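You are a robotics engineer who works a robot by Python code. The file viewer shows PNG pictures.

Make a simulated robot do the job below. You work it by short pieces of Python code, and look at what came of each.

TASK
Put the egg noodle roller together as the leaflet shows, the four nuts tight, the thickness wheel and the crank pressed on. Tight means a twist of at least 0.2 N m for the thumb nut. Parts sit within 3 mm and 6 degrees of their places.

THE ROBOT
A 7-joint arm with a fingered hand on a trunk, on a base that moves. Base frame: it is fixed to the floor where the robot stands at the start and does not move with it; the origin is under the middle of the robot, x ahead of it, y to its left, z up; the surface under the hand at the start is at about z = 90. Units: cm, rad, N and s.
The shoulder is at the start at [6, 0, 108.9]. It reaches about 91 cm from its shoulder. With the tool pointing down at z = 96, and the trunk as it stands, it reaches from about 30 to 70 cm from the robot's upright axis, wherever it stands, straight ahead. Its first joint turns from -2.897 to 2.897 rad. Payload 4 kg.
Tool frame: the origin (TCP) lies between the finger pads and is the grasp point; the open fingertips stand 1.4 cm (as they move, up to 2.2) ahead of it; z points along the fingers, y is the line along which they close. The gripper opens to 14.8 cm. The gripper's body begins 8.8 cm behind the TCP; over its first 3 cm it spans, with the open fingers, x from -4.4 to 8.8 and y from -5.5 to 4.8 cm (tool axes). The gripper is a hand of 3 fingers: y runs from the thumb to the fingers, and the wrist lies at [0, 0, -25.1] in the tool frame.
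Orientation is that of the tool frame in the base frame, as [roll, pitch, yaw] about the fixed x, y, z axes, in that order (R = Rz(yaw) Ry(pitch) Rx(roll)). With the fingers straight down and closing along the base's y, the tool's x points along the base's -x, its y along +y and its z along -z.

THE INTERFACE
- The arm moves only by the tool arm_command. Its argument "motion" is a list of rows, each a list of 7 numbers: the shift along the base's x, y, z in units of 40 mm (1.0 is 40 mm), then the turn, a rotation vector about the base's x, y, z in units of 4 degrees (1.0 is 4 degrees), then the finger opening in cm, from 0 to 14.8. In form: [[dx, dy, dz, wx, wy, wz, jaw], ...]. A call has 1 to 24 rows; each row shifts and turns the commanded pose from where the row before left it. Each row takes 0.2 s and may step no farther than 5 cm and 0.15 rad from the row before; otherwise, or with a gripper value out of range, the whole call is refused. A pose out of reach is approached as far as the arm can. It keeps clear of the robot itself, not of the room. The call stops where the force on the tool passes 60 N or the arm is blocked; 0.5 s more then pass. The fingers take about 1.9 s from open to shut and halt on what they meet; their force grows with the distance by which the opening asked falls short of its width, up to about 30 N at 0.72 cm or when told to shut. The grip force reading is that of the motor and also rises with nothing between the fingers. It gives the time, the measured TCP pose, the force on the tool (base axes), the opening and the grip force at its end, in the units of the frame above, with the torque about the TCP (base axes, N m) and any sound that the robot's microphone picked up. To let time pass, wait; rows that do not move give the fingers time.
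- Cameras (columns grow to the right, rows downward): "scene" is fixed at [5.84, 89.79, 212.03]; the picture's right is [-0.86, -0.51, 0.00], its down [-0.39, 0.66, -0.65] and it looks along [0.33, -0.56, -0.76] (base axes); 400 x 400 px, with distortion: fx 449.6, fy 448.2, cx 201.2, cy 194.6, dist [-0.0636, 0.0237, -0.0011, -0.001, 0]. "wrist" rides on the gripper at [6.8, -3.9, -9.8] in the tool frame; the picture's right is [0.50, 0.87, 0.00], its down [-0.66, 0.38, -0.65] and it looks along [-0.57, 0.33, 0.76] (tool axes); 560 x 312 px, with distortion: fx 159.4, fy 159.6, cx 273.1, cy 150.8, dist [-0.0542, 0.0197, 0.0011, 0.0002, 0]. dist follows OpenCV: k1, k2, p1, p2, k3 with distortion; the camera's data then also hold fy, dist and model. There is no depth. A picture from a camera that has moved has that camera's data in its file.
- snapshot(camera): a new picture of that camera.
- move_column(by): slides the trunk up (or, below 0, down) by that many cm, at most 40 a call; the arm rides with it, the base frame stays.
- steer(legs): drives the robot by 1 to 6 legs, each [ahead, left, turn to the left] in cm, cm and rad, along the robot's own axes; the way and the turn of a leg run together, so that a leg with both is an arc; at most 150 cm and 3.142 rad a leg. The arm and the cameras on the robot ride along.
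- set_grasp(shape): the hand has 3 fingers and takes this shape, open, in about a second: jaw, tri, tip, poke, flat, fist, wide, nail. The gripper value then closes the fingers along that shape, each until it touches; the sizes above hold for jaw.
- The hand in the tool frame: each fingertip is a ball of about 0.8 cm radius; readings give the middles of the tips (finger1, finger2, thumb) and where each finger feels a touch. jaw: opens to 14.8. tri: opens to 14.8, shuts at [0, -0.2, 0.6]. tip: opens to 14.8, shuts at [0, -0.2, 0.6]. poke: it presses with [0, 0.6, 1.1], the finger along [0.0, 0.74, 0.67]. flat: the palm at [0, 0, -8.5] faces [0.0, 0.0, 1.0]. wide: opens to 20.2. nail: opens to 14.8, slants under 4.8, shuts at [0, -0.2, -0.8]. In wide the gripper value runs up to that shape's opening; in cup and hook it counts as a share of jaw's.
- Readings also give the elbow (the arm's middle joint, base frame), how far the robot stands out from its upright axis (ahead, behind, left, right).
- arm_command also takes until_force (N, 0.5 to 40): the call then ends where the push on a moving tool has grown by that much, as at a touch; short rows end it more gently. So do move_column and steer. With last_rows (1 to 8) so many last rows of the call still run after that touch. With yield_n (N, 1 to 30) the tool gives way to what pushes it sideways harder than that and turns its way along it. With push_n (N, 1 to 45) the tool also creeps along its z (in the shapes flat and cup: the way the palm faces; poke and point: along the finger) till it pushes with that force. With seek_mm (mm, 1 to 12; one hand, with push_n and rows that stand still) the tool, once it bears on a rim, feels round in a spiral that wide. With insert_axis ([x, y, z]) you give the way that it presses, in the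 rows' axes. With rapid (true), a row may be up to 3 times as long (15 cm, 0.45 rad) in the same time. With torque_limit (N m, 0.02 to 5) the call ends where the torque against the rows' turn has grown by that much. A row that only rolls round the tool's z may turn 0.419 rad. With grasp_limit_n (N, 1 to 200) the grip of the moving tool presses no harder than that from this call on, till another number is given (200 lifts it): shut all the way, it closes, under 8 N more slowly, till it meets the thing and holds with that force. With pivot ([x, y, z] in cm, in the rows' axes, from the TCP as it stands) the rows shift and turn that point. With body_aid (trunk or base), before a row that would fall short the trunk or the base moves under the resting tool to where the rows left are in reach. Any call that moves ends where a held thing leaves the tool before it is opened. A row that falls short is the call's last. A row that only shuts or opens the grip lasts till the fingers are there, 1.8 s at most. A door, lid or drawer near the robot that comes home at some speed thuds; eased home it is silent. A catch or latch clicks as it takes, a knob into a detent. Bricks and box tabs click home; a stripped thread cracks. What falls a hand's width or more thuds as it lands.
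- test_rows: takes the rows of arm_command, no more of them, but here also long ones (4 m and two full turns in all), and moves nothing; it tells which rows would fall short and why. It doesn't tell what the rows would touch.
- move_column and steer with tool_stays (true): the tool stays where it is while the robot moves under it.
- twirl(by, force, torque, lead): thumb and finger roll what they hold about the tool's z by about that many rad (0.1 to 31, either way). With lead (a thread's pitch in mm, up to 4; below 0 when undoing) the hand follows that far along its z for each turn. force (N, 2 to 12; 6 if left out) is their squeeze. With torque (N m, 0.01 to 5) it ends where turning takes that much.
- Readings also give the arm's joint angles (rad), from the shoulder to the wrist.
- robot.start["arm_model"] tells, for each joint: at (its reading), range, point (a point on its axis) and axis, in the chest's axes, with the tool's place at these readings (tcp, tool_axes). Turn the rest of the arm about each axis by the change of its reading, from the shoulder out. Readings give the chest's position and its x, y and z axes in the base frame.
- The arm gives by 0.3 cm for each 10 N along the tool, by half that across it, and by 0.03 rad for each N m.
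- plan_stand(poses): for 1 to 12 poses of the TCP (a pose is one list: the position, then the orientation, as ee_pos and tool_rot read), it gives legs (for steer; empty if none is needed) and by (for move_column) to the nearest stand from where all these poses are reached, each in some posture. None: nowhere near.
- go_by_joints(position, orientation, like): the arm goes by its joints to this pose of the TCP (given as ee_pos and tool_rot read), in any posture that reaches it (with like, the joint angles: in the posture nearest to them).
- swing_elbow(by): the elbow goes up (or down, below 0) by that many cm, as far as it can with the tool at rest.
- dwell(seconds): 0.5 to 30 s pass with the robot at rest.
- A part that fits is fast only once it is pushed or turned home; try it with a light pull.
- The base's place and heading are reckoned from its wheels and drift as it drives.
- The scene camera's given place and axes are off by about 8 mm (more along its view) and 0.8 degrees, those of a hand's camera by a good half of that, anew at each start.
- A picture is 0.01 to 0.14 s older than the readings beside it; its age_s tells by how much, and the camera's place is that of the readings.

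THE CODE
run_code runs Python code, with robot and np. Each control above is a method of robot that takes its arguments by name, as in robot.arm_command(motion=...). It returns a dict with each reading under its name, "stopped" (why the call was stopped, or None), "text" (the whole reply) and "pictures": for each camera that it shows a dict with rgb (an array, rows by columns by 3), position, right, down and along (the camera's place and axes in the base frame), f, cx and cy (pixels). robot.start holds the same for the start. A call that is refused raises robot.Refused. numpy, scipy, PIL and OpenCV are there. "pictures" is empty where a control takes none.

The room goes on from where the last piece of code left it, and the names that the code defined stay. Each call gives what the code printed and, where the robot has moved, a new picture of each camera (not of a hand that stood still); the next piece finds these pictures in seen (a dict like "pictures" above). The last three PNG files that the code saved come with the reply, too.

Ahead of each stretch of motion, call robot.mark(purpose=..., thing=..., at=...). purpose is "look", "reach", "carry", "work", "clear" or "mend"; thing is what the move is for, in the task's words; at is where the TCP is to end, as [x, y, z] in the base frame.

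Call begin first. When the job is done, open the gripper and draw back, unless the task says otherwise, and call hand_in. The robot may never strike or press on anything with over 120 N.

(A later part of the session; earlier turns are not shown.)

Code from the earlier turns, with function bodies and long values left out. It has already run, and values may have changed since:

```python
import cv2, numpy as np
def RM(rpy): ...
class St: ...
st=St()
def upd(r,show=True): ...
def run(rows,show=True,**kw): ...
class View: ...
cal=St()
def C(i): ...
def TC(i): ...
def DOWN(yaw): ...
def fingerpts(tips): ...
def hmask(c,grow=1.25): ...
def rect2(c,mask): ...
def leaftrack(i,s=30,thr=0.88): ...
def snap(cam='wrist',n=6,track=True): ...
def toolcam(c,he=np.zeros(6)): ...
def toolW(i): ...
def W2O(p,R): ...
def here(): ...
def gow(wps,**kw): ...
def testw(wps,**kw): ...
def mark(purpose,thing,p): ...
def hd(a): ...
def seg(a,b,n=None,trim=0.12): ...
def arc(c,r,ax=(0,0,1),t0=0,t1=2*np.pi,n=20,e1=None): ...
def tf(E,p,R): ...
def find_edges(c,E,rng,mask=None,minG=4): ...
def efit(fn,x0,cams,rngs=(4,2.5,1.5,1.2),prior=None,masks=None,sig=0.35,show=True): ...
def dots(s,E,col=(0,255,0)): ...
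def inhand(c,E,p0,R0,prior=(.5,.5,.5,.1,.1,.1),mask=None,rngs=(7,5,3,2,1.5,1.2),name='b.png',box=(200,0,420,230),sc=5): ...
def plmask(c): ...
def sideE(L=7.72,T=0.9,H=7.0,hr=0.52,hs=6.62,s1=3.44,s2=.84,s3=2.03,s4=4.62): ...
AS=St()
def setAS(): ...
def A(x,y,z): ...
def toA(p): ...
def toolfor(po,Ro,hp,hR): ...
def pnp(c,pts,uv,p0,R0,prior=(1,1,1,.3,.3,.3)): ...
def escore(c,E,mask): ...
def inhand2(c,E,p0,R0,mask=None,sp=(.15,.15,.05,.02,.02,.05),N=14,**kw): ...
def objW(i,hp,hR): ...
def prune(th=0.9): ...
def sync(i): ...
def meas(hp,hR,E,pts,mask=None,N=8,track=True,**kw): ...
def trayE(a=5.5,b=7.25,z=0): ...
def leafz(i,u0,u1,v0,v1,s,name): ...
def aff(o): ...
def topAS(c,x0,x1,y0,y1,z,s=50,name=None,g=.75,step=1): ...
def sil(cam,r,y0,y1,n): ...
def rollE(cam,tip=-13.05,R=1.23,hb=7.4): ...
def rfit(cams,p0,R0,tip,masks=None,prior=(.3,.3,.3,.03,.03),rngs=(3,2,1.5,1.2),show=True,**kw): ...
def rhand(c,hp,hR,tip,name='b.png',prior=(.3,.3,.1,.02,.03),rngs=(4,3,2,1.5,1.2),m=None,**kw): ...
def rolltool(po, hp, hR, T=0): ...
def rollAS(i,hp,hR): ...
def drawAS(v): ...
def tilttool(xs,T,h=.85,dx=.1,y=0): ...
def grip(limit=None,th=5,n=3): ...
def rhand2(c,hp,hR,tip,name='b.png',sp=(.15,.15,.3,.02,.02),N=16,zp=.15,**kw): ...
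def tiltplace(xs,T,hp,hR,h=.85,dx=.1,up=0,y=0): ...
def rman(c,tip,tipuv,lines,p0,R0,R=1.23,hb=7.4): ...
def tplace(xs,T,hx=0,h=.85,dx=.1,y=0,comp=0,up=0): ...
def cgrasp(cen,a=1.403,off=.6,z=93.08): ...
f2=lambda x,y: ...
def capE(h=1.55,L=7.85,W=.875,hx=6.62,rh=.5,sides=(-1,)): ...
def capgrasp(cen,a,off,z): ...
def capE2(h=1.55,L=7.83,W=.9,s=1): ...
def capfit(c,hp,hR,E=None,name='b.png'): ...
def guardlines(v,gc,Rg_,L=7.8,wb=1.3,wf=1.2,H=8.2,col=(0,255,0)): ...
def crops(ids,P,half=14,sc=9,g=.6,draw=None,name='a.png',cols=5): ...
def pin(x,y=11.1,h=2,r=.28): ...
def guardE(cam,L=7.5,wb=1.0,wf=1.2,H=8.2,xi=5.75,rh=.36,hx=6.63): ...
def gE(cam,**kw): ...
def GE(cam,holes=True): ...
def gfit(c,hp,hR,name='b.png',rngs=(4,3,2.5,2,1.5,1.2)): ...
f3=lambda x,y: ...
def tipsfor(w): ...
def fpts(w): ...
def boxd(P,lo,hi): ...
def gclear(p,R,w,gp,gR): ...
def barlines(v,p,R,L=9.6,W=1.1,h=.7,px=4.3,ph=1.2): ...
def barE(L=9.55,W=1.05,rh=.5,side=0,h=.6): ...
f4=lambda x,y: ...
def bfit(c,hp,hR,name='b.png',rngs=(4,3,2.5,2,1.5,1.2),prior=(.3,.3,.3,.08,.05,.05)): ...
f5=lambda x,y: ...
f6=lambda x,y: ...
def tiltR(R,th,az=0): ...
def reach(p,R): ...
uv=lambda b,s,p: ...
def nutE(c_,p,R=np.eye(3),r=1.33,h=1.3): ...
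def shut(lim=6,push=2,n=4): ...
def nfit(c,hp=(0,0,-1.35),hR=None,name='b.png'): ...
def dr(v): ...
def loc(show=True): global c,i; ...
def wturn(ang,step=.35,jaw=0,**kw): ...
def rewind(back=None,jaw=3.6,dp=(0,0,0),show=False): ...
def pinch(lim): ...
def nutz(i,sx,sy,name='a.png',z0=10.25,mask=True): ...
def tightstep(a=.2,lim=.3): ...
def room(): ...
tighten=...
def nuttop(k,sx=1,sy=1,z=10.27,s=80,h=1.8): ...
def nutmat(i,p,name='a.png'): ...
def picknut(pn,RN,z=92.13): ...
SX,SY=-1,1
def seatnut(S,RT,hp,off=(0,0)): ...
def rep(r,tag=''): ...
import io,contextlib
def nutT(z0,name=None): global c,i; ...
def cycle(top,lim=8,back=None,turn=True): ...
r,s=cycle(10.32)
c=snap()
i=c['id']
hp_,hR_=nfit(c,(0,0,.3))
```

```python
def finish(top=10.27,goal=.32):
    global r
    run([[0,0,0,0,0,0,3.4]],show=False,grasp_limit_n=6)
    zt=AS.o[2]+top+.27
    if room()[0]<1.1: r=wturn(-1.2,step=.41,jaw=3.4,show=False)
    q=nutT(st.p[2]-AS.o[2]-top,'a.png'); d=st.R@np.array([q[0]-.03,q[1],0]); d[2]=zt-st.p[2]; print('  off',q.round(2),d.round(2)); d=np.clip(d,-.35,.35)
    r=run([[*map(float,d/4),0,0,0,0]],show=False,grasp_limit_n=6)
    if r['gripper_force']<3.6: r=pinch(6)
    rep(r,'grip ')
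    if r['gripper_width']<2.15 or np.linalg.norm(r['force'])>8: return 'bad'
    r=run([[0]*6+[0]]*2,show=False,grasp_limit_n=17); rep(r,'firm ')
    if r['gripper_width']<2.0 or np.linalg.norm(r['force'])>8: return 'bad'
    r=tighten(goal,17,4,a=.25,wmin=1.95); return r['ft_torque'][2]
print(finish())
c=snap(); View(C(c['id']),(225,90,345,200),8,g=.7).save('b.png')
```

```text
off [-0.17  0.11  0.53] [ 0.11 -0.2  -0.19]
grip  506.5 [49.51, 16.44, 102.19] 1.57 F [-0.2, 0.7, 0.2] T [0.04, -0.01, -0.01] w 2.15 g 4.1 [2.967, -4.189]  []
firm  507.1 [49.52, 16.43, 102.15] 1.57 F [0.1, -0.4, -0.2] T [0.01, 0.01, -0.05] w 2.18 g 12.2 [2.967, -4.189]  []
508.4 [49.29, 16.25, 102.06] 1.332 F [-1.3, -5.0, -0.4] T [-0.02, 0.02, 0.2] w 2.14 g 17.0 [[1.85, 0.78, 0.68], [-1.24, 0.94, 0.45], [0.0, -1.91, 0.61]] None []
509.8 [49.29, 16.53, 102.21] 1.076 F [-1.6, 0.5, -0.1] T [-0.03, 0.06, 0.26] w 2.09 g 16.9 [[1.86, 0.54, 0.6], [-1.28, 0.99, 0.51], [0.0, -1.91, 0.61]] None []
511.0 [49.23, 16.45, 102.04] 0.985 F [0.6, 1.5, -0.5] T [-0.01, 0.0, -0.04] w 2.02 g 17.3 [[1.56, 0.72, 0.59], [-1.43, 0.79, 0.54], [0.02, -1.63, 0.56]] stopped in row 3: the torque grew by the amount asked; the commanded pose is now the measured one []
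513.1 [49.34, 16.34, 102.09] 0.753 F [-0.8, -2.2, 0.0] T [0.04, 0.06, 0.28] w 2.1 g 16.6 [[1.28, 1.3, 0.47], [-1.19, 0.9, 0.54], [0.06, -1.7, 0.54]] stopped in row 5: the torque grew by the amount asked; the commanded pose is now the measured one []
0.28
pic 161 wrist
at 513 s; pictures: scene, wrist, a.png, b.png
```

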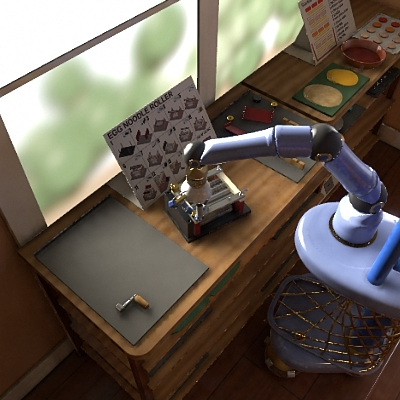

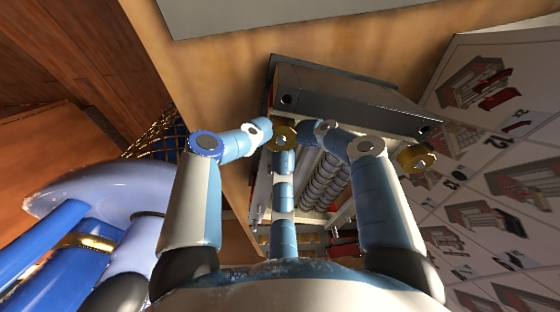

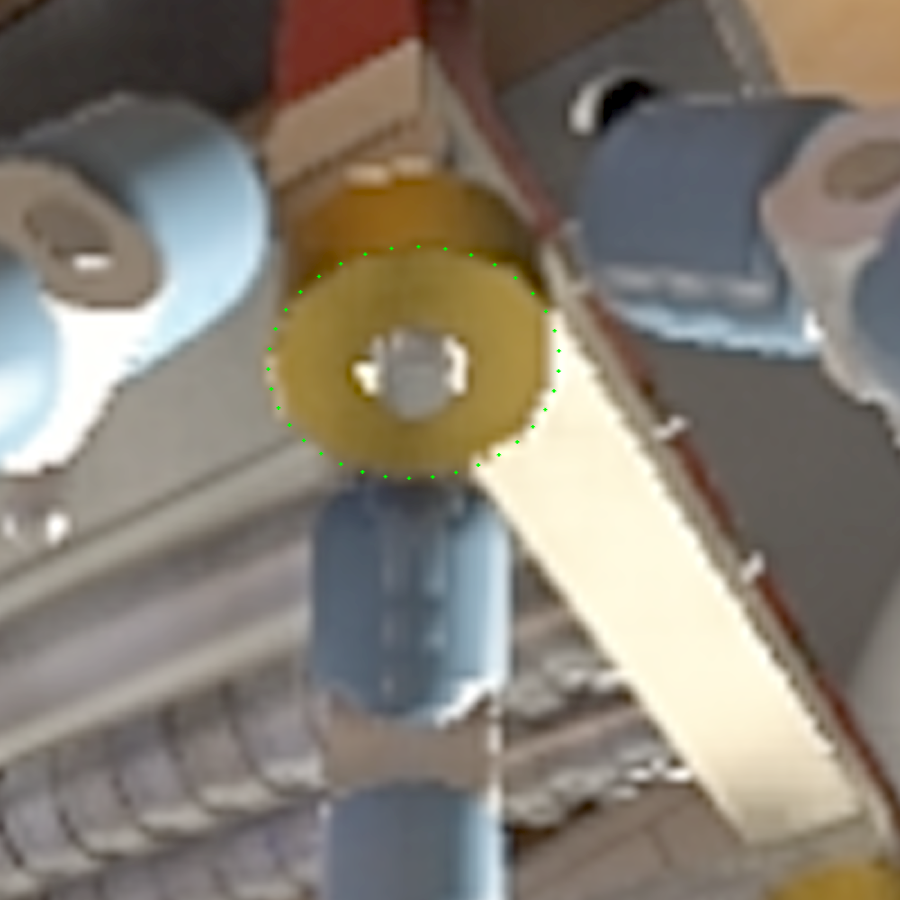

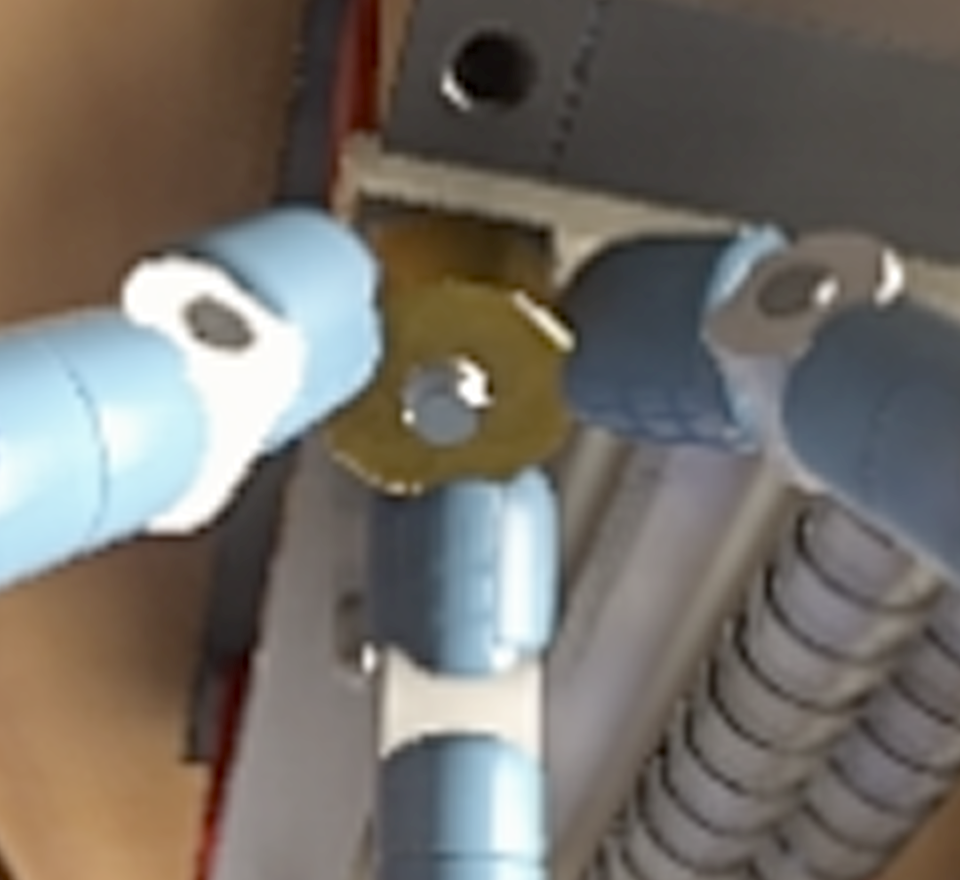

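```python
print(r['text']); print(list(r.keys()))
p0,R0=here()
mark('clear','thumb nut',p0+[0,0,6])
r=run([[0,0,0,0,0,0,4.2]],grasp_limit_n=6,show=False)
r=gow([(p0+[0,0,3],R0),(p0+[1,-3,7],DOWN(1.2))],v=2.5,rnd=1.5)
loc(); nutz(i,-1,1,'a.png'); dr(View(C(i),(100,0,460,260),3.5,g=.7)).save('b.png')
```

```text
clock: 513.1
ee_pos: [49.34, 16.34, 102.09]
tool_rot: [3.138, 0.001, 0.753]
force: [-0.8, -2.2, 0.0]
ft_torque: [0.04, 0.06, 0.28]
gripper_width: 2.1
gripper_force: 16.6
shape: tip
fingertips: [[1.28, 1.3, 0.47], [-1.19, 0.9, 0.54], [0.06, -1.7, 0.54]]
touch: [[0.92, 0.88, 0.54], [-0.9, 0.56, 0.49], [0.0, -1.5, 0.49]]
joint angles: [-0.838, 0.579, -0.429, 1.401, 0.243, 1.215, 1.203]
elbow: [20.26, 3.8, 135.11]
joints allow a turn about the tool's z of: [2.269, -5.061]
trunk travel left (down, up): [-52.3, 6.7]
robot x, y, heading: [-1.03, -11.12, 0.002]
stands out: [56.4, 30.8, 37.9, 31.1]
chest position: [-0.87, -11.06, 108.84]
chest axes: [[1.0, 0.0016, 0.0], [-0.0016, 1.0, 0.0001], [0.0, -0.0001, 1.0]]
stopped in row 5: the torque grew by the amount asked; the commanded pose is now the measured one
['stopped', 'text', 'clock', 'ee_pos', 'tool_rot', 'force', 'ft_torque', 'gripper_width', 'gripper_force', 'shape', 'fingertips', 'touch', 'joint angles', 'elbow', "joints allow a turn about the tool's z of", 'trunk travel left (down, up)', 'robot x, y, heading', 'stands out', 'chest position', 'chest axes', 'stopped in row 5', 'pictures']
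t 516.1 pos [50.26, 13.33, 109.17] rot [3.141, 0.001, 1.196] F [-0.1, 0.0, 0.8] T [-0.01, -0.01, 0.02] w 4.3 g 0.1 stop None
   | joints allow a turn about the tool's z of: [2.443, -4.014]
pic 162 wrist
leaf 162 23 [0.15 0.11]
dp [-0.009  0.054  0.067 -0.001 -0.     0.   ] stand [-0.558 -0.403  0.002] tool [-4.17  6.03 17.38]
fit [-0.022  -0.0038  0.0203  1.3891  0.9784] sd [0.011 0.028 0.116 0.012 0.12 ] n 50 med px 0.55
nut top 10.27 r 1.39 h 0.98
at 516 s; pictures: scene, wrist, a.png, b.png
```

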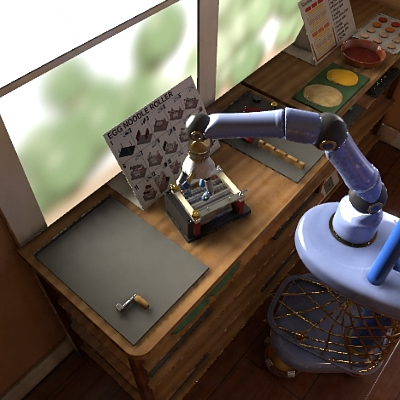

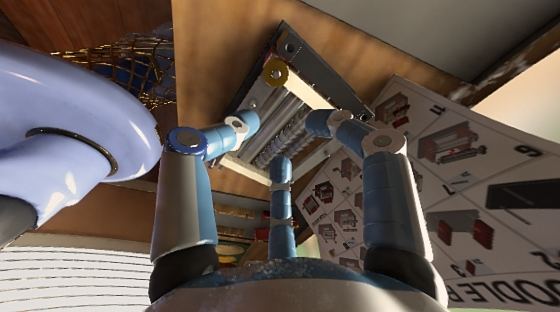

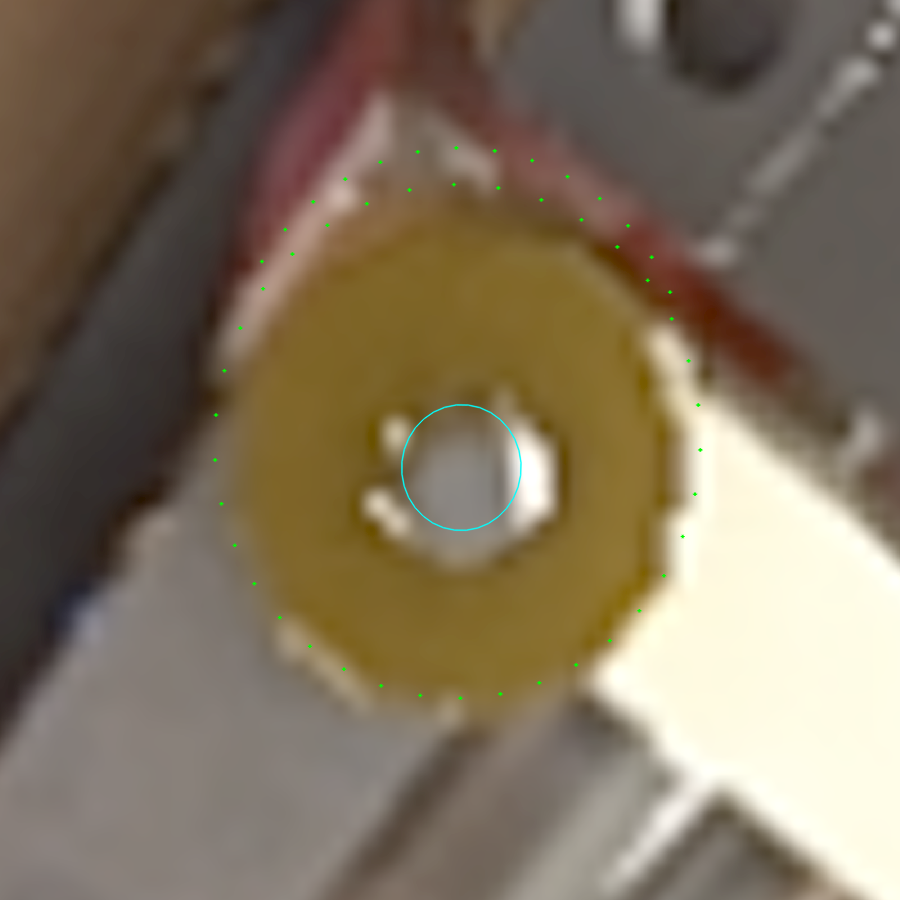

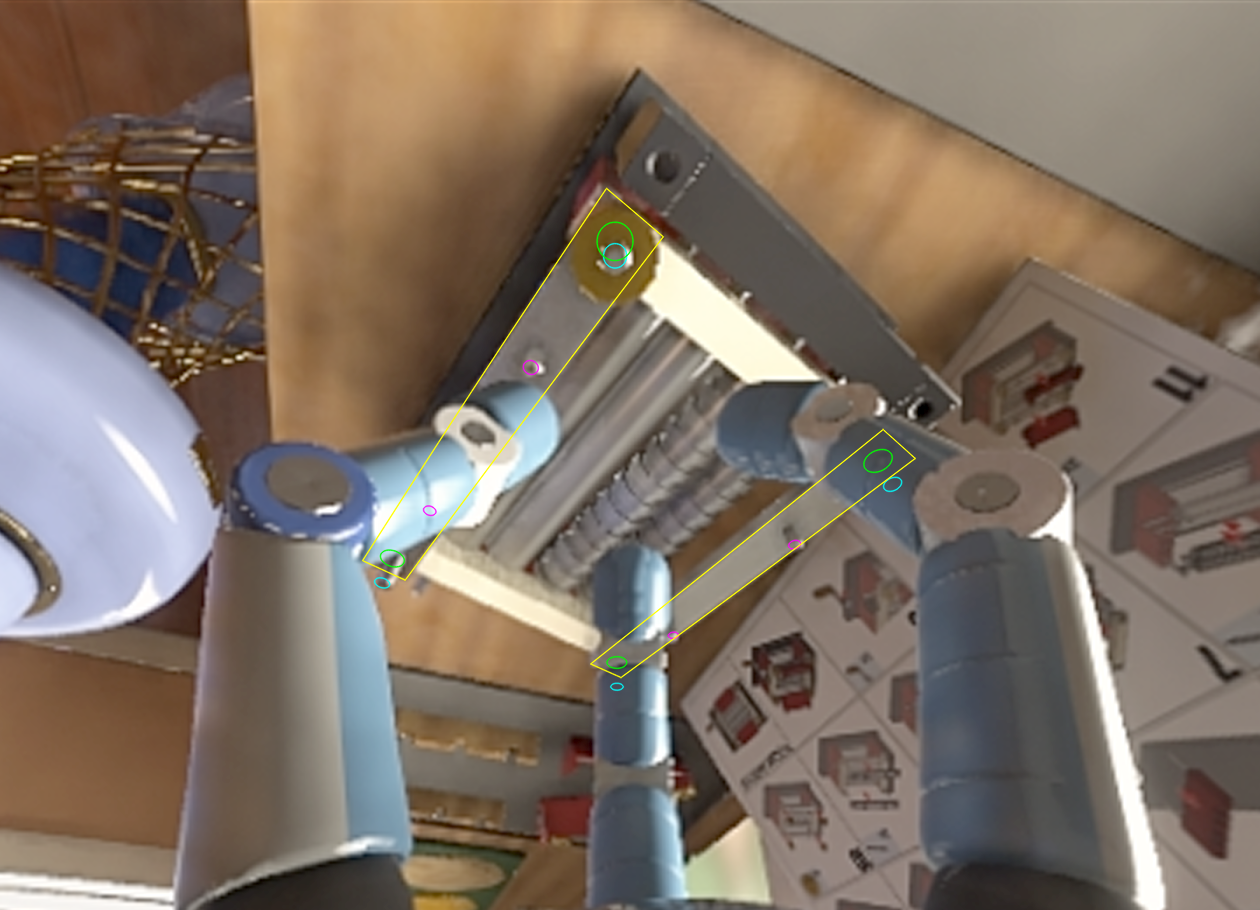

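```python
mark('reach','thumb nut',[53.84,-57.9,98])
r=robot.steer(legs=[[-1.9,-15.2,0]]); upd(r); print(r['robot x, y, heading'])
cal.stand[5]=cal.stand[4].copy(); cal.cur=5
loc()
for n in('nut1','nut2'):
    for yw in(1.0,2.0,3.0): print(n,yw,reach(np.r_[cal.X[n][:2],92.2],DOWN(yw)))
```

```text
t 518.0 pos [48.27, -1.79, 109.05] rot [3.141, 0.001, 1.196] F [0.0, 0.4, 0.2] T [-0.01, 0.01, 0.05] w 4.3 g 0.1 stop None
[-3.07, -26.45, 0.002]
pic 163 wrist
leaf 163 23 [0.22 0.22]
dp [-0.    -0.019  0.022  0.001  0.     0.   ] stand [-0.413 -0.331  0.004] tool [ 1.42 -8.24 17.38]
nut1 1.0 every row is in reach
nut1 2.0 every row is in reach
nut1 3.0 every row is in reach
nut2 1.0 every row is in reach
nut2 2.0 every row is in reach
nut2 3.0 every row is in reach
at 518 s; pictures: scene, wrist
```

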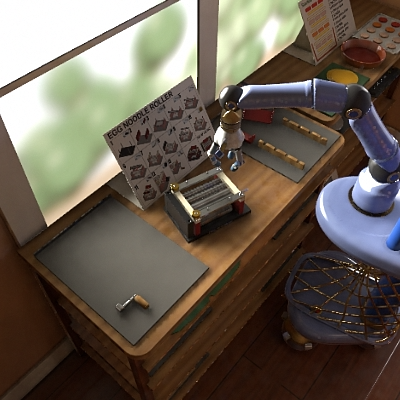

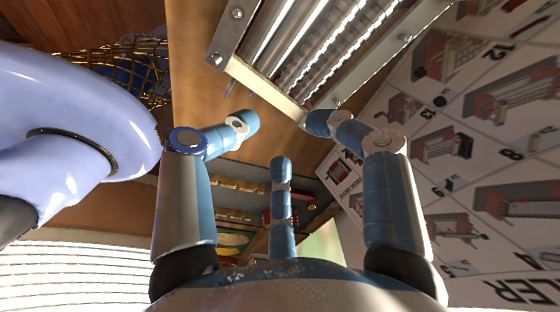

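```python
sync(i); p0,R0=here()
pN=cal.X['nut2'].copy(); pN[2]=98.5; RN=DOWN(2.7)
wps=[(np.array([50,-35,108]),DOWN(2.1)),(pN+[0,2,5],RN),(pN,RN)]
testw(wps)
mark('reach','thumb nut',[pN[0],pN[1],92.2])
r=gow(wps,v=4,rnd=3.5)
c=snap(); i=c['id']; pn=nutmat(i,pN)
View(C(i),(100,0,560,260),2.8,g=.6).save('b.png')
```

```text
every row is in reach
fingertips at the last pose, as now bent (base frame): [[52.3, -55.0, 97.9], [56.9, -57.2, 97.9], [52.7, -60.1, 97.9]]
t 521.8 pos [54.01, -57.46, 98.26] rot [3.14, -0.002, 2.698] F [0.2, -0.6, 0.1] T [-0.01, 0.02, 0.01] w 4.3 g 0.0 stop None
   | joints allow a turn about the tool's z of: [5.061, -1.396]
pic 164 wrist
fit [ 0.1889 -0.052 ] sd [0.008 0.009] n 49 med px 0.16
[ 53.91 -57.83  92.  ]
at 522 s; pictures: scene, wrist, a.png, b.png
```

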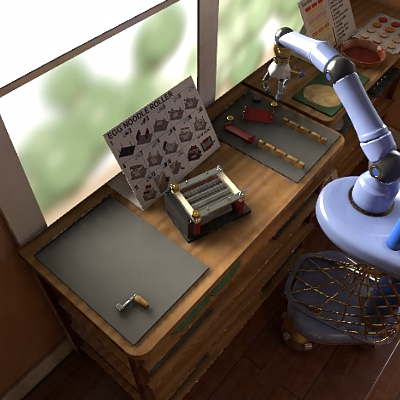

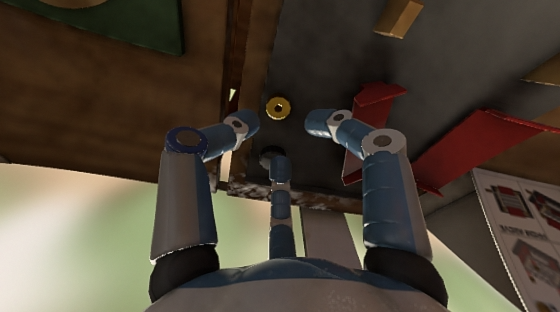

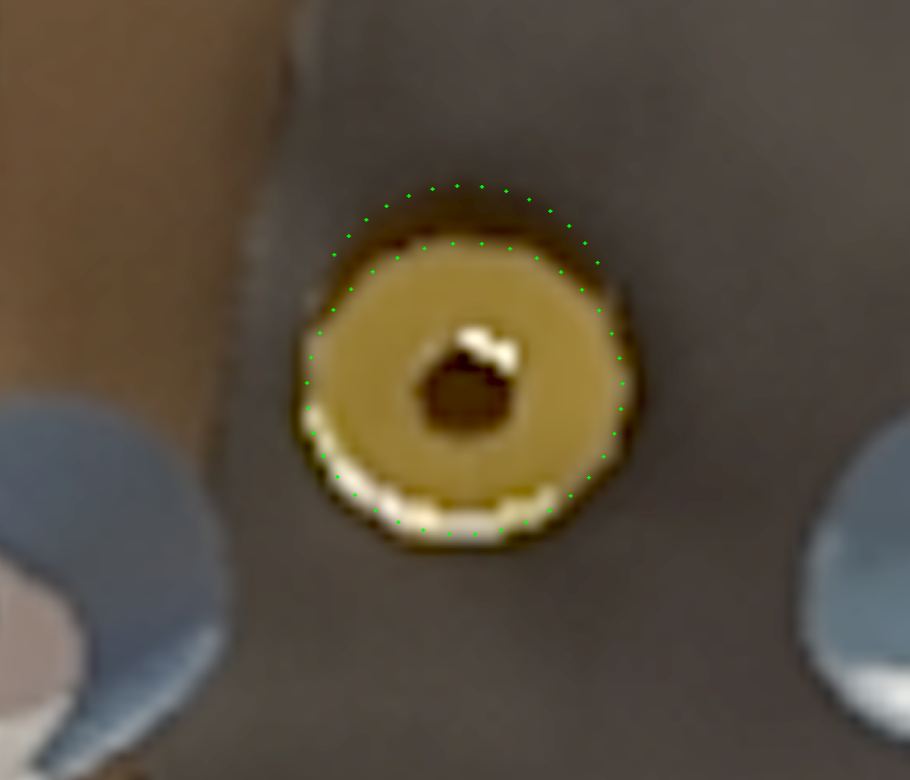

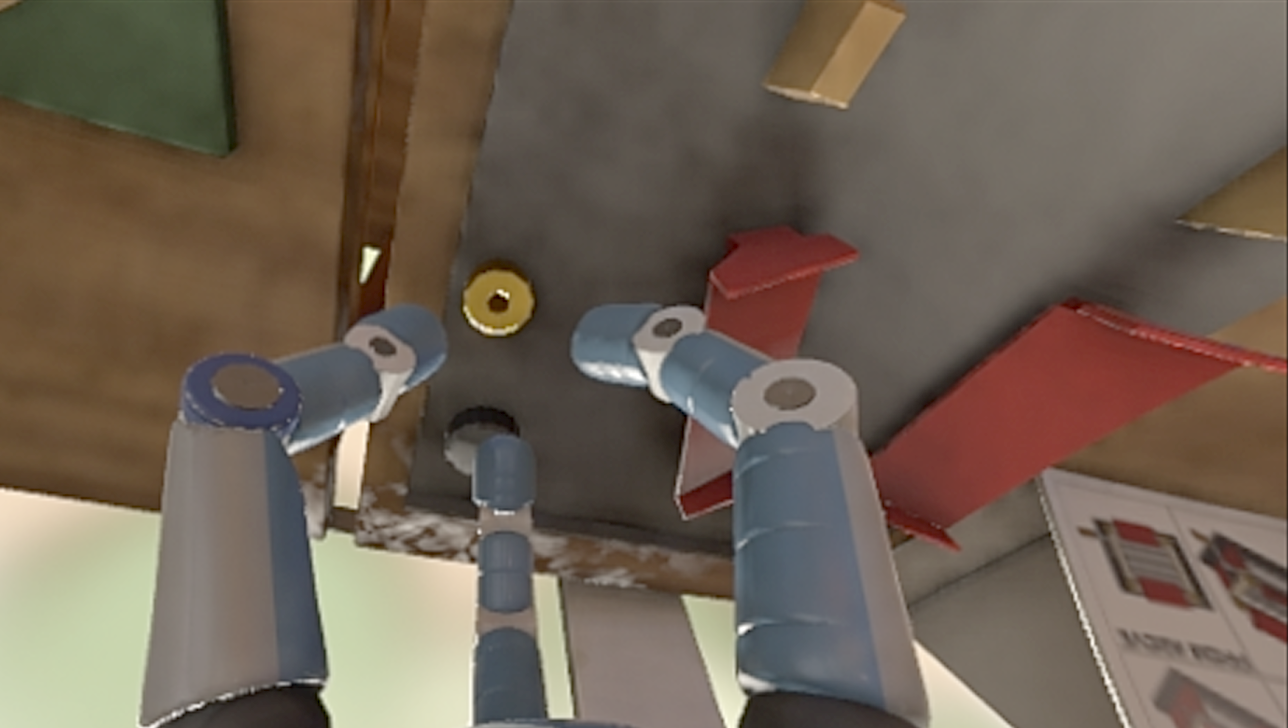

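```python
sync(i); RN=DOWN(2.9)
r=picknut(pn,RN,z=92.18)
if r['gripper_width']>2.1:
    mark('carry','thumb nut',here()[0]+[0,0,3]); r=run([[0,0,.1,0,0,0,0],[0,0,.25,0,0,0,0],[0,0,.4,0,0,0,0]])
c=snap(); i=c['id']; hp_,hR_=nfit(c,(0,0,.1))
View(C(i),(100,0,560,260),2.8,g=.6).save('a.png')
```

```text
t 524.4 pos [54.1, -57.54, 92.35] rot [-3.139, 0.004, 2.899] F [0.2, 0.7, 1.1] T [0.01, -0.02, 0.01] w 4.3 g 0.1 stop None
   | touch: [-, [-2.38, 1.49, 1.45], -]
   | joints allow a turn about the tool's z of: [5.411, -1.396]
t 525.8 pos [54.11, -57.54, 92.32] rot [-3.139, 0.004, 2.899] F [-0.5, 0.5, -0.6] T [0.01, -0.05, 0.02] w 2.39 g 5.9 stop None
   | mean force: [0.05, 0.37, 0.83]
   | touch: [[1.18, 0.71, 0.5], [-1.03, 0.66, 0.72], [0.07, -1.43, 0.55]]
   | joints allow a turn about the tool's z of: [5.411, -1.396]
[[1.74, 1.0, 0.44], [-1.48, 0.91, 0.6], [0.05, -2.05, 0.59]]
t 526.8 pos [54.13, -57.4, 95.25] rot [-3.139, 0.005, 2.899] F [-0.5, 0.1, -0.5] T [-0.02, 0.0, 0.02] w 2.39 g 6.3 stop None
   | touch: [[1.19, 0.64, 0.49], [-1.11, 0.58, 0.61], [0.04, -1.4, 0.64]]
   | joints allow a turn about the tool's z of: [5.411, -1.222]
pic 165 wrist
fit [ 0.1367 -0.0918  0.014  -0.0319 -0.0094] sd [0.023 0.017 0.04  0.015 0.012] n 50 med px 0.19
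inhand [ 0.137 -0.092  0.114] [ 3.11  -0.009  0.   ]
at 527 s; pictures: scene, wrist, b.png, a.png
```

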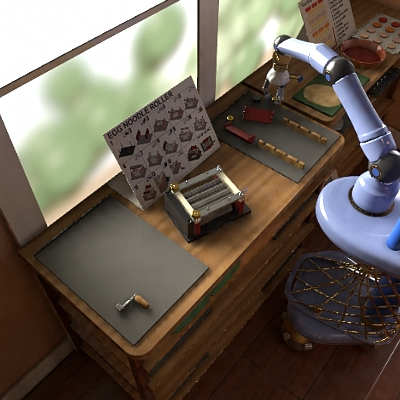

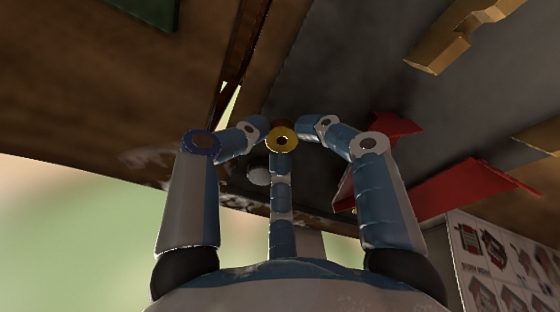

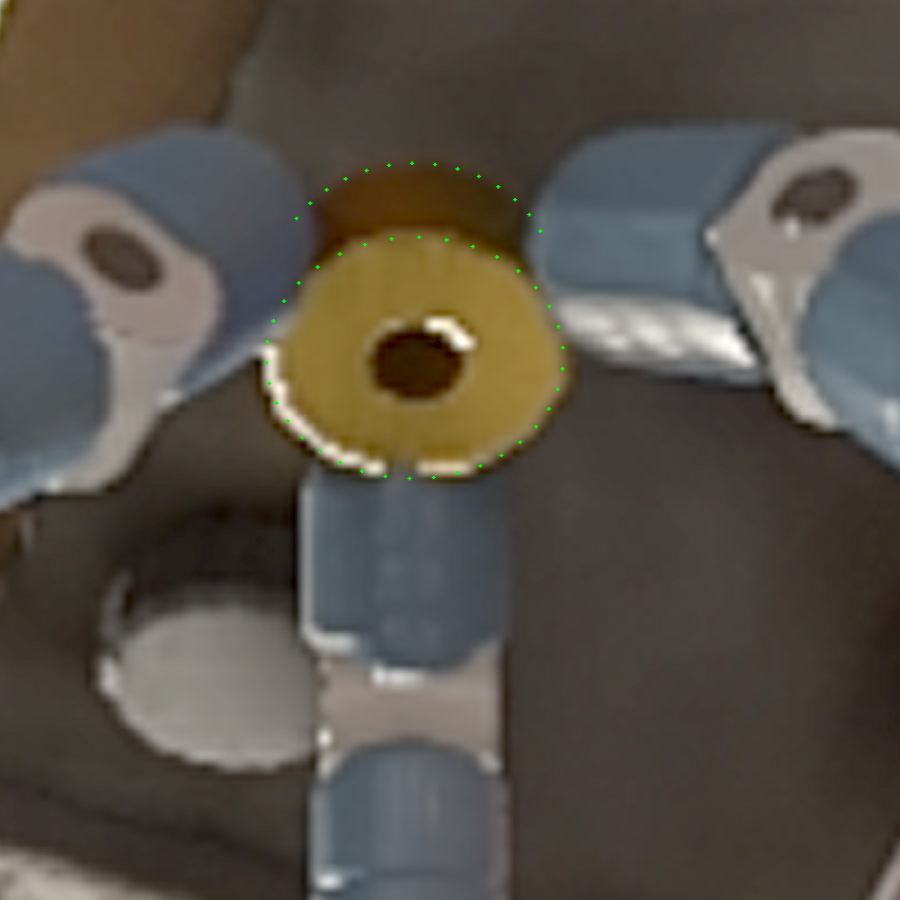

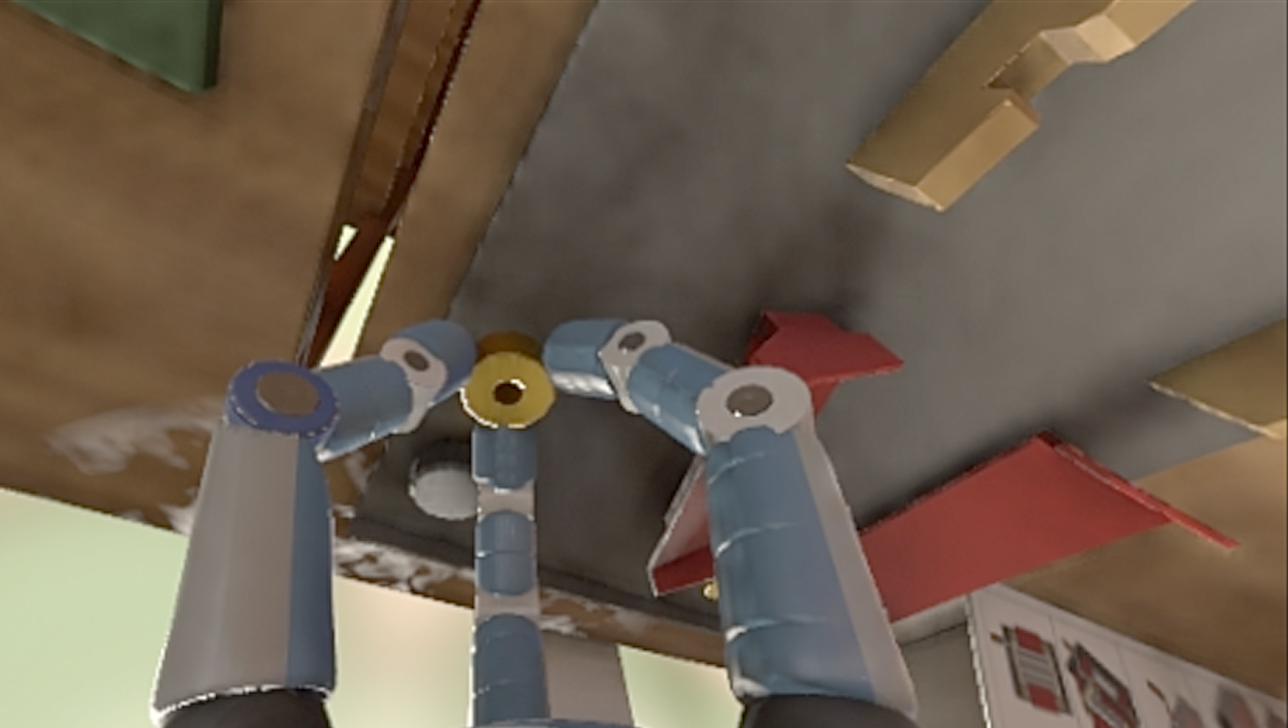

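```python
sync(i); p0,R0=here(); hp=np.array([.1,-.06,.13]); hR=RM([np.pi,0,0])
SX,SY=1,-1; S=A(SX*AS.hx,SY*AS.hy,10.55); RT=DOWN(5.0)
pT=S+[0,0,1.25+1.0]-RT@hp; print(pT)
wps=[(p0+[-1,1,8],R0),(np.array([50,-30,108]),DOWN(3.9)),(pT+[0,0,3],RT),(pT,RT)]
testw(wps)
mark('carry','thumb nut',pT)
r=gow(wps,v=4,rnd=4)
loc(); hp_,hR_=nfit(c,hp); print(toA(objW(i,hp,hR)[0]))
dr(View(C(i),(200,40,400,190),6,g=.7)).save('a.png')
```

```text
[ 52.15688537  -4.91027582 104.60300035]
every row is in reach
fingertips at the last pose, as now bent (base frame): [[52.0, -6.6, 104.3], [51.2, -3.5, 104.2], [54.4, -4.2, 104.2]]
t 531.4 pos [52.53, -4.81, 104.79] rot [3.133, 0.0, -1.286] F [-0.3, 0.8, -0.6] T [0.01, 0.02, 0.0] w 2.39 g 6.1 stop None
   | touch: [[1.23, 0.81, 0.6], [-1.16, 0.49, 0.59], [0.11, -1.46, 0.51]]
   | joints allow a turn about the tool's z of: [6.283, -0.175]
pic 166 wrist
leaf 166 8 [-0.29  0.25]
dp [ 0.024  0.021  0.019 -0.001  0.    -0.   ] stand [-0.472 -0.337  0.005] tool [ 6.48 -8.64 13.09]
fit [-0.0168  0.0522  0.1449 -0.0252 -0.0163] sd [0.023 0.018 0.042 0.015 0.012] n 49 med px 0.16
inhand [ 0.083 -0.008  0.275] [ 3.116 -0.016  0.   ]
[ 6.59208869 -8.67066372 12.9638174 ]
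at 531 s; pictures: scene, wrist, b.png, a.png
```

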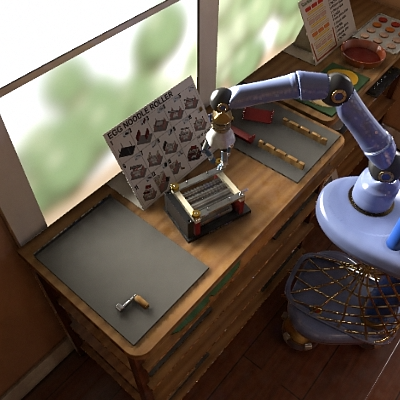

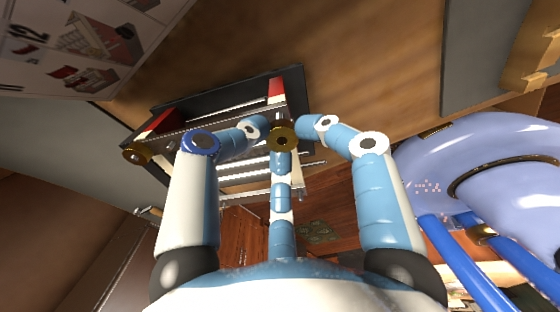

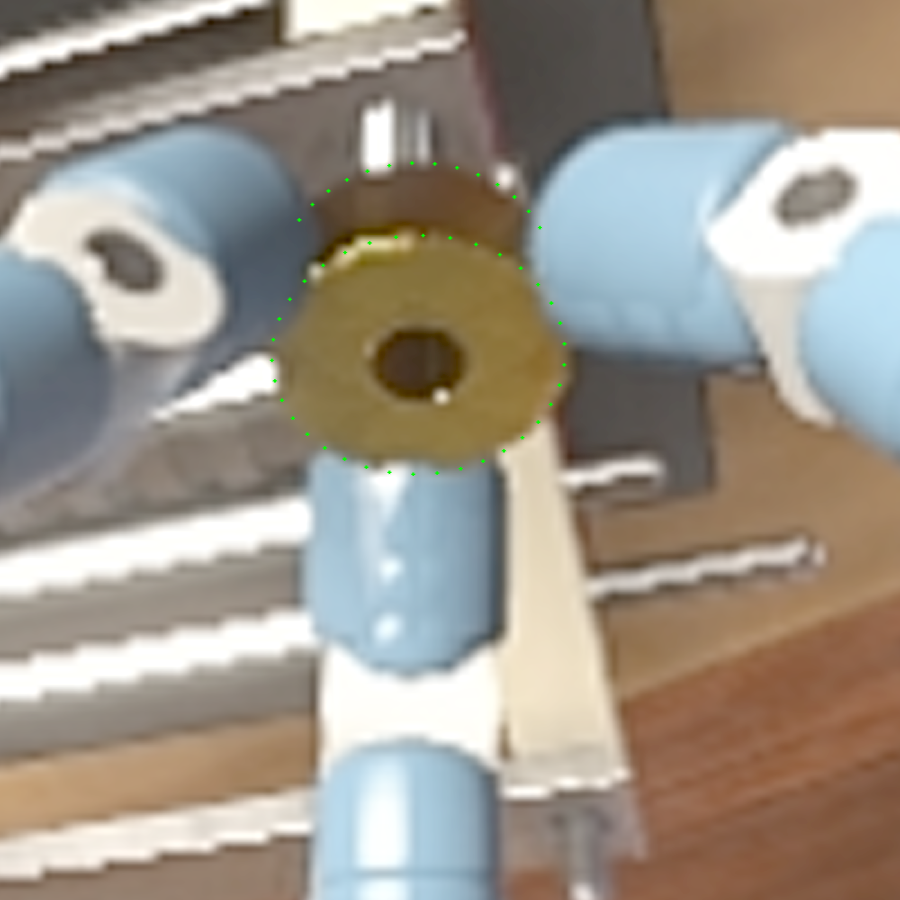

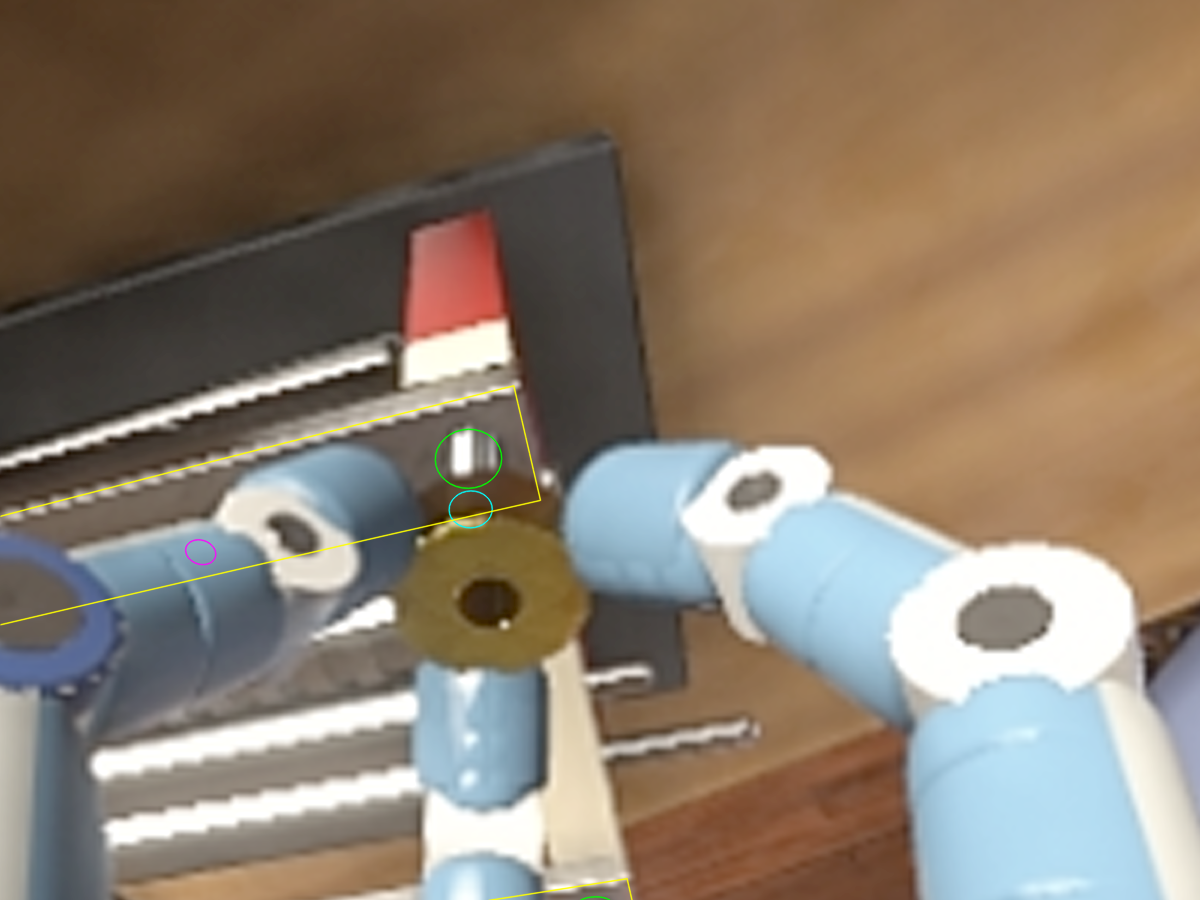

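```python
sync(i); hp=np.array([.1,-.04,.18])
r=seatnut(S,RT,hp,(0,-.05))
c=snap(); i=c['id']; hp_,hR_=nfit(c,hp); print(toA(objW(i,hp_,hR_)[0]))
```

```text
t 534.8 pos [52.56, -4.63, 102.7] rot [-3.14, -0.005, -1.293] F [0.1, -0.4, 0.1] T [0.03, 0.02, -0.01] w 2.37 g 5.8 stop stopped in row 9: the force on the tool changed by as much as was asked; the commanded pose now lies on the row's line, as far along as the tool got
   | touch: [[1.17, 0.8, 0.46], [-1.07, 0.58, 0.53], [0.01, -1.36, 0.43]]
   | joints allow a turn about the tool's z of: [6.283, -0.175]
   | stopped in row 9: the force on the tool changed by as much as was asked; the commanded pose now lies on the row's line, as far along as the tool got
[[1.6, 1.02, 0.52], [-1.42, 0.88, 0.46], [0.06, -1.82, 0.56]]
pic 167 wrist
fit [-0.0224  0.0355  0.0998 -0.0057 -0.0468] sd [0.029 0.021 0.05  0.017 0.013] n 45 med px 0.27
inhand [ 0.078 -0.005  0.28 ] [ 3.136 -0.047  0.   ]
[ 6.55658401 -8.50057899 10.66700825]
at 535 s; pictures: scene, wrist, b.png
```

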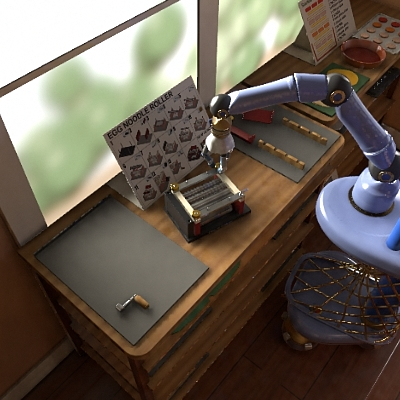

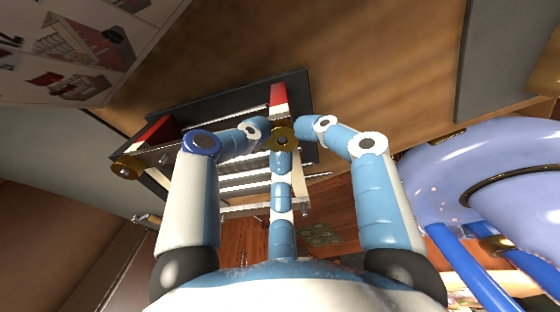

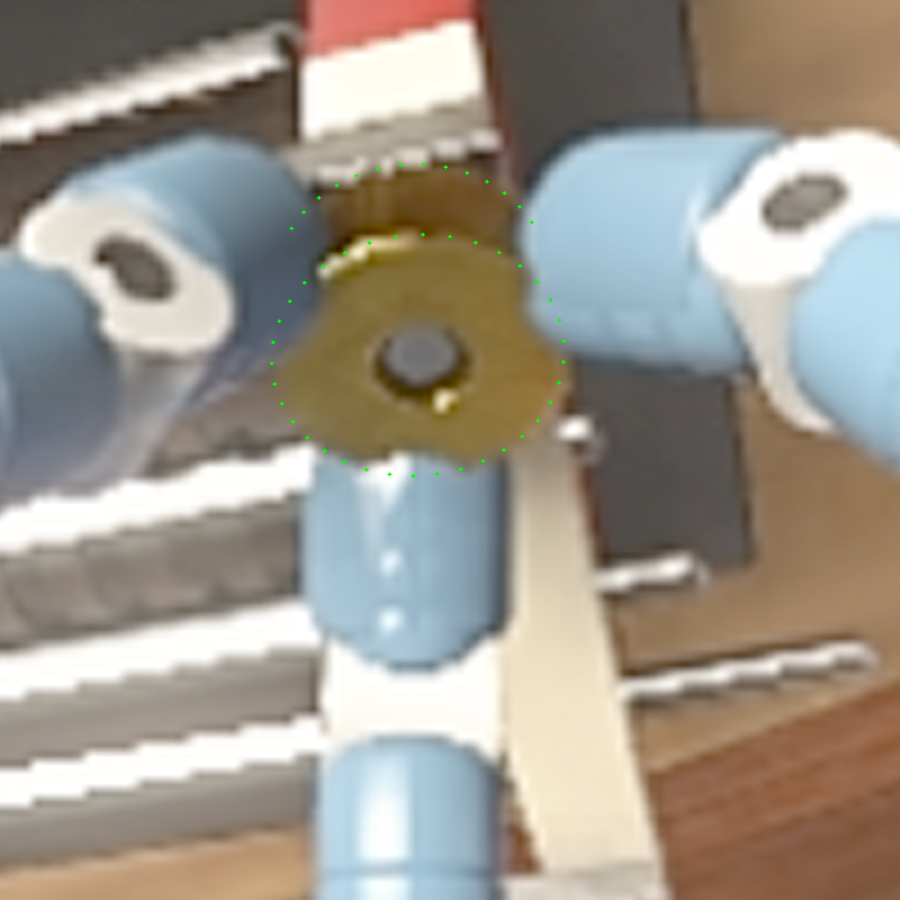

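```python
mark('work','thumb nut',A(SX*AS.hx,SY*AS.hy,10.6))
r=wturn(6.15,step=.35,show=False,push_n=2,torque_limit=.15); rep(r,'turn1')
if not r['stopped']:
    for top_ in(10.7,10.58,10.46,10.33):
        r,s=cycle(top_); print(s)
        if s!='free': break
c=snap(); i=c['id']; hp_,hR_=nfit(c,(0,0,.3)); print(toA(objW(i,hp_,hR_)[0])); print(r['fingertips'])
```

```text
turn1 538.8 [52.6, -4.61, 102.49] -1.16 F [-0.1, -1.5, 0.4] T [-0.02, 0.03, 0.05] w 2.37 g 5.9 [0.349, -6.283]  []
back  543.9 [52.57, -4.6, 102.59] -1.28 F [-0.5, -0.6, -0.5] T [0.01, 0.04, -0.01] w 3.66 g 0.0 [6.283, -0.175]  []
  off [ 0.18 -0.1   0.22] [ 0.14 -0.12  0.05]
grip  545.1 [52.76, -4.77, 102.57] -1.28 F [0.5, 0.2, 0.7] T [0.0, -0.01, 0.02] w 2.32 g 6.2 [6.283, -0.175]  []
turn  549.6 [52.8, -4.74, 102.55] -1.13 F [-1.5, -1.3, -0.1] T [0.02, 0.01, 0.03] w 2.36 g 7.7 [0.349, -6.283]  []
free
back  555.0 [52.72, -4.74, 102.5] -1.25 F [0.4, 0.2, 0.6] T [0.0, -0.02, -0.01] w 3.63 g 0.0 [6.283, -0.175]  []
  off [-0.04  0.04  0.25] [-0.06  0.05  0.02]
grip  556.2 [52.67, -4.71, 102.48] -1.25 F [-0.6, 0.4, -0.4] T [-0.01, 0.0, -0.03] w 2.48 g 6.1 [6.283, -0.175]  []
turn  560.2 [52.67, -4.64, 102.37] -1.1 F [-0.6, -0.1, 0.6] T [0.04, 0.0, 0.05] w 2.45 g 8.1 [0.349, -6.283]  []
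free
back  565.3 [52.64, -4.72, 102.46] -1.21 F [-0.6, 0.1, 0.5] T [-0.04, -0.02, 0.0] w 3.64 g 0.0 [6.283, -0.175]  []
  off [ 0.04 -0.01  0.33] [ 0.02 -0.01 -0.06]
grip  566.4 [52.74, -4.67, 102.45] -1.22 F [0.5, -0.2, 0.1] T [-0.02, -0.01, 0.0] w 2.31 g 6.2 [6.283, -0.175]  []
turn  570.4 [52.73, -4.61, 102.26] -1.06 F [-2.0, 0.2, -0.1] T [0.0, 0.01, 0.03] w 2.4 g 7.7 [0.349, -6.283]  []
free
back  575.3 [52.6, -4.73, 102.15] -1.18 F [-0.5, 0.4, 1.0] T [0.0, 0.03, 0.02] w 3.62 g 0.0 [6.283, -0.175]  []
  off [0.05 0.04 0.17] [-0.03 -0.04  0.12]
grip  576.5 [52.81, -4.73, 102.19] -1.19 F [1.5, -0.8, -0.6] T [-0.04, 0.0, 0.02] w 2.33 g 4.2 [6.283, -0.175]  []
turn  580.0 [52.7, -4.59, 102.26] 0.59 F [2.3, 2.4, 0.8] T [0.02, 0.0, 0.15] w 2.2 g 7.7 [2.094, -4.887] stopped in row 14: the torque grew by the amount a []
stopped
pic 172 wrist
fit [-0.0898  0.096   0.0633 -0.0122 -0.0534] sd [0.027 0.02  0.047 0.017 0.013] n 50 med px 0.28
inhand [-0.09   0.096  0.363] [ 3.129 -0.053  0.   ]
[ 6.79792553 -8.64717061 10.24463941]
[[1.62, 0.88, 0.6], [-1.6, 1.06, 0.49], [-0.02, -1.94, 0.56]]
at 580 s; pictures: scene, wrist, a.png, b.png
```

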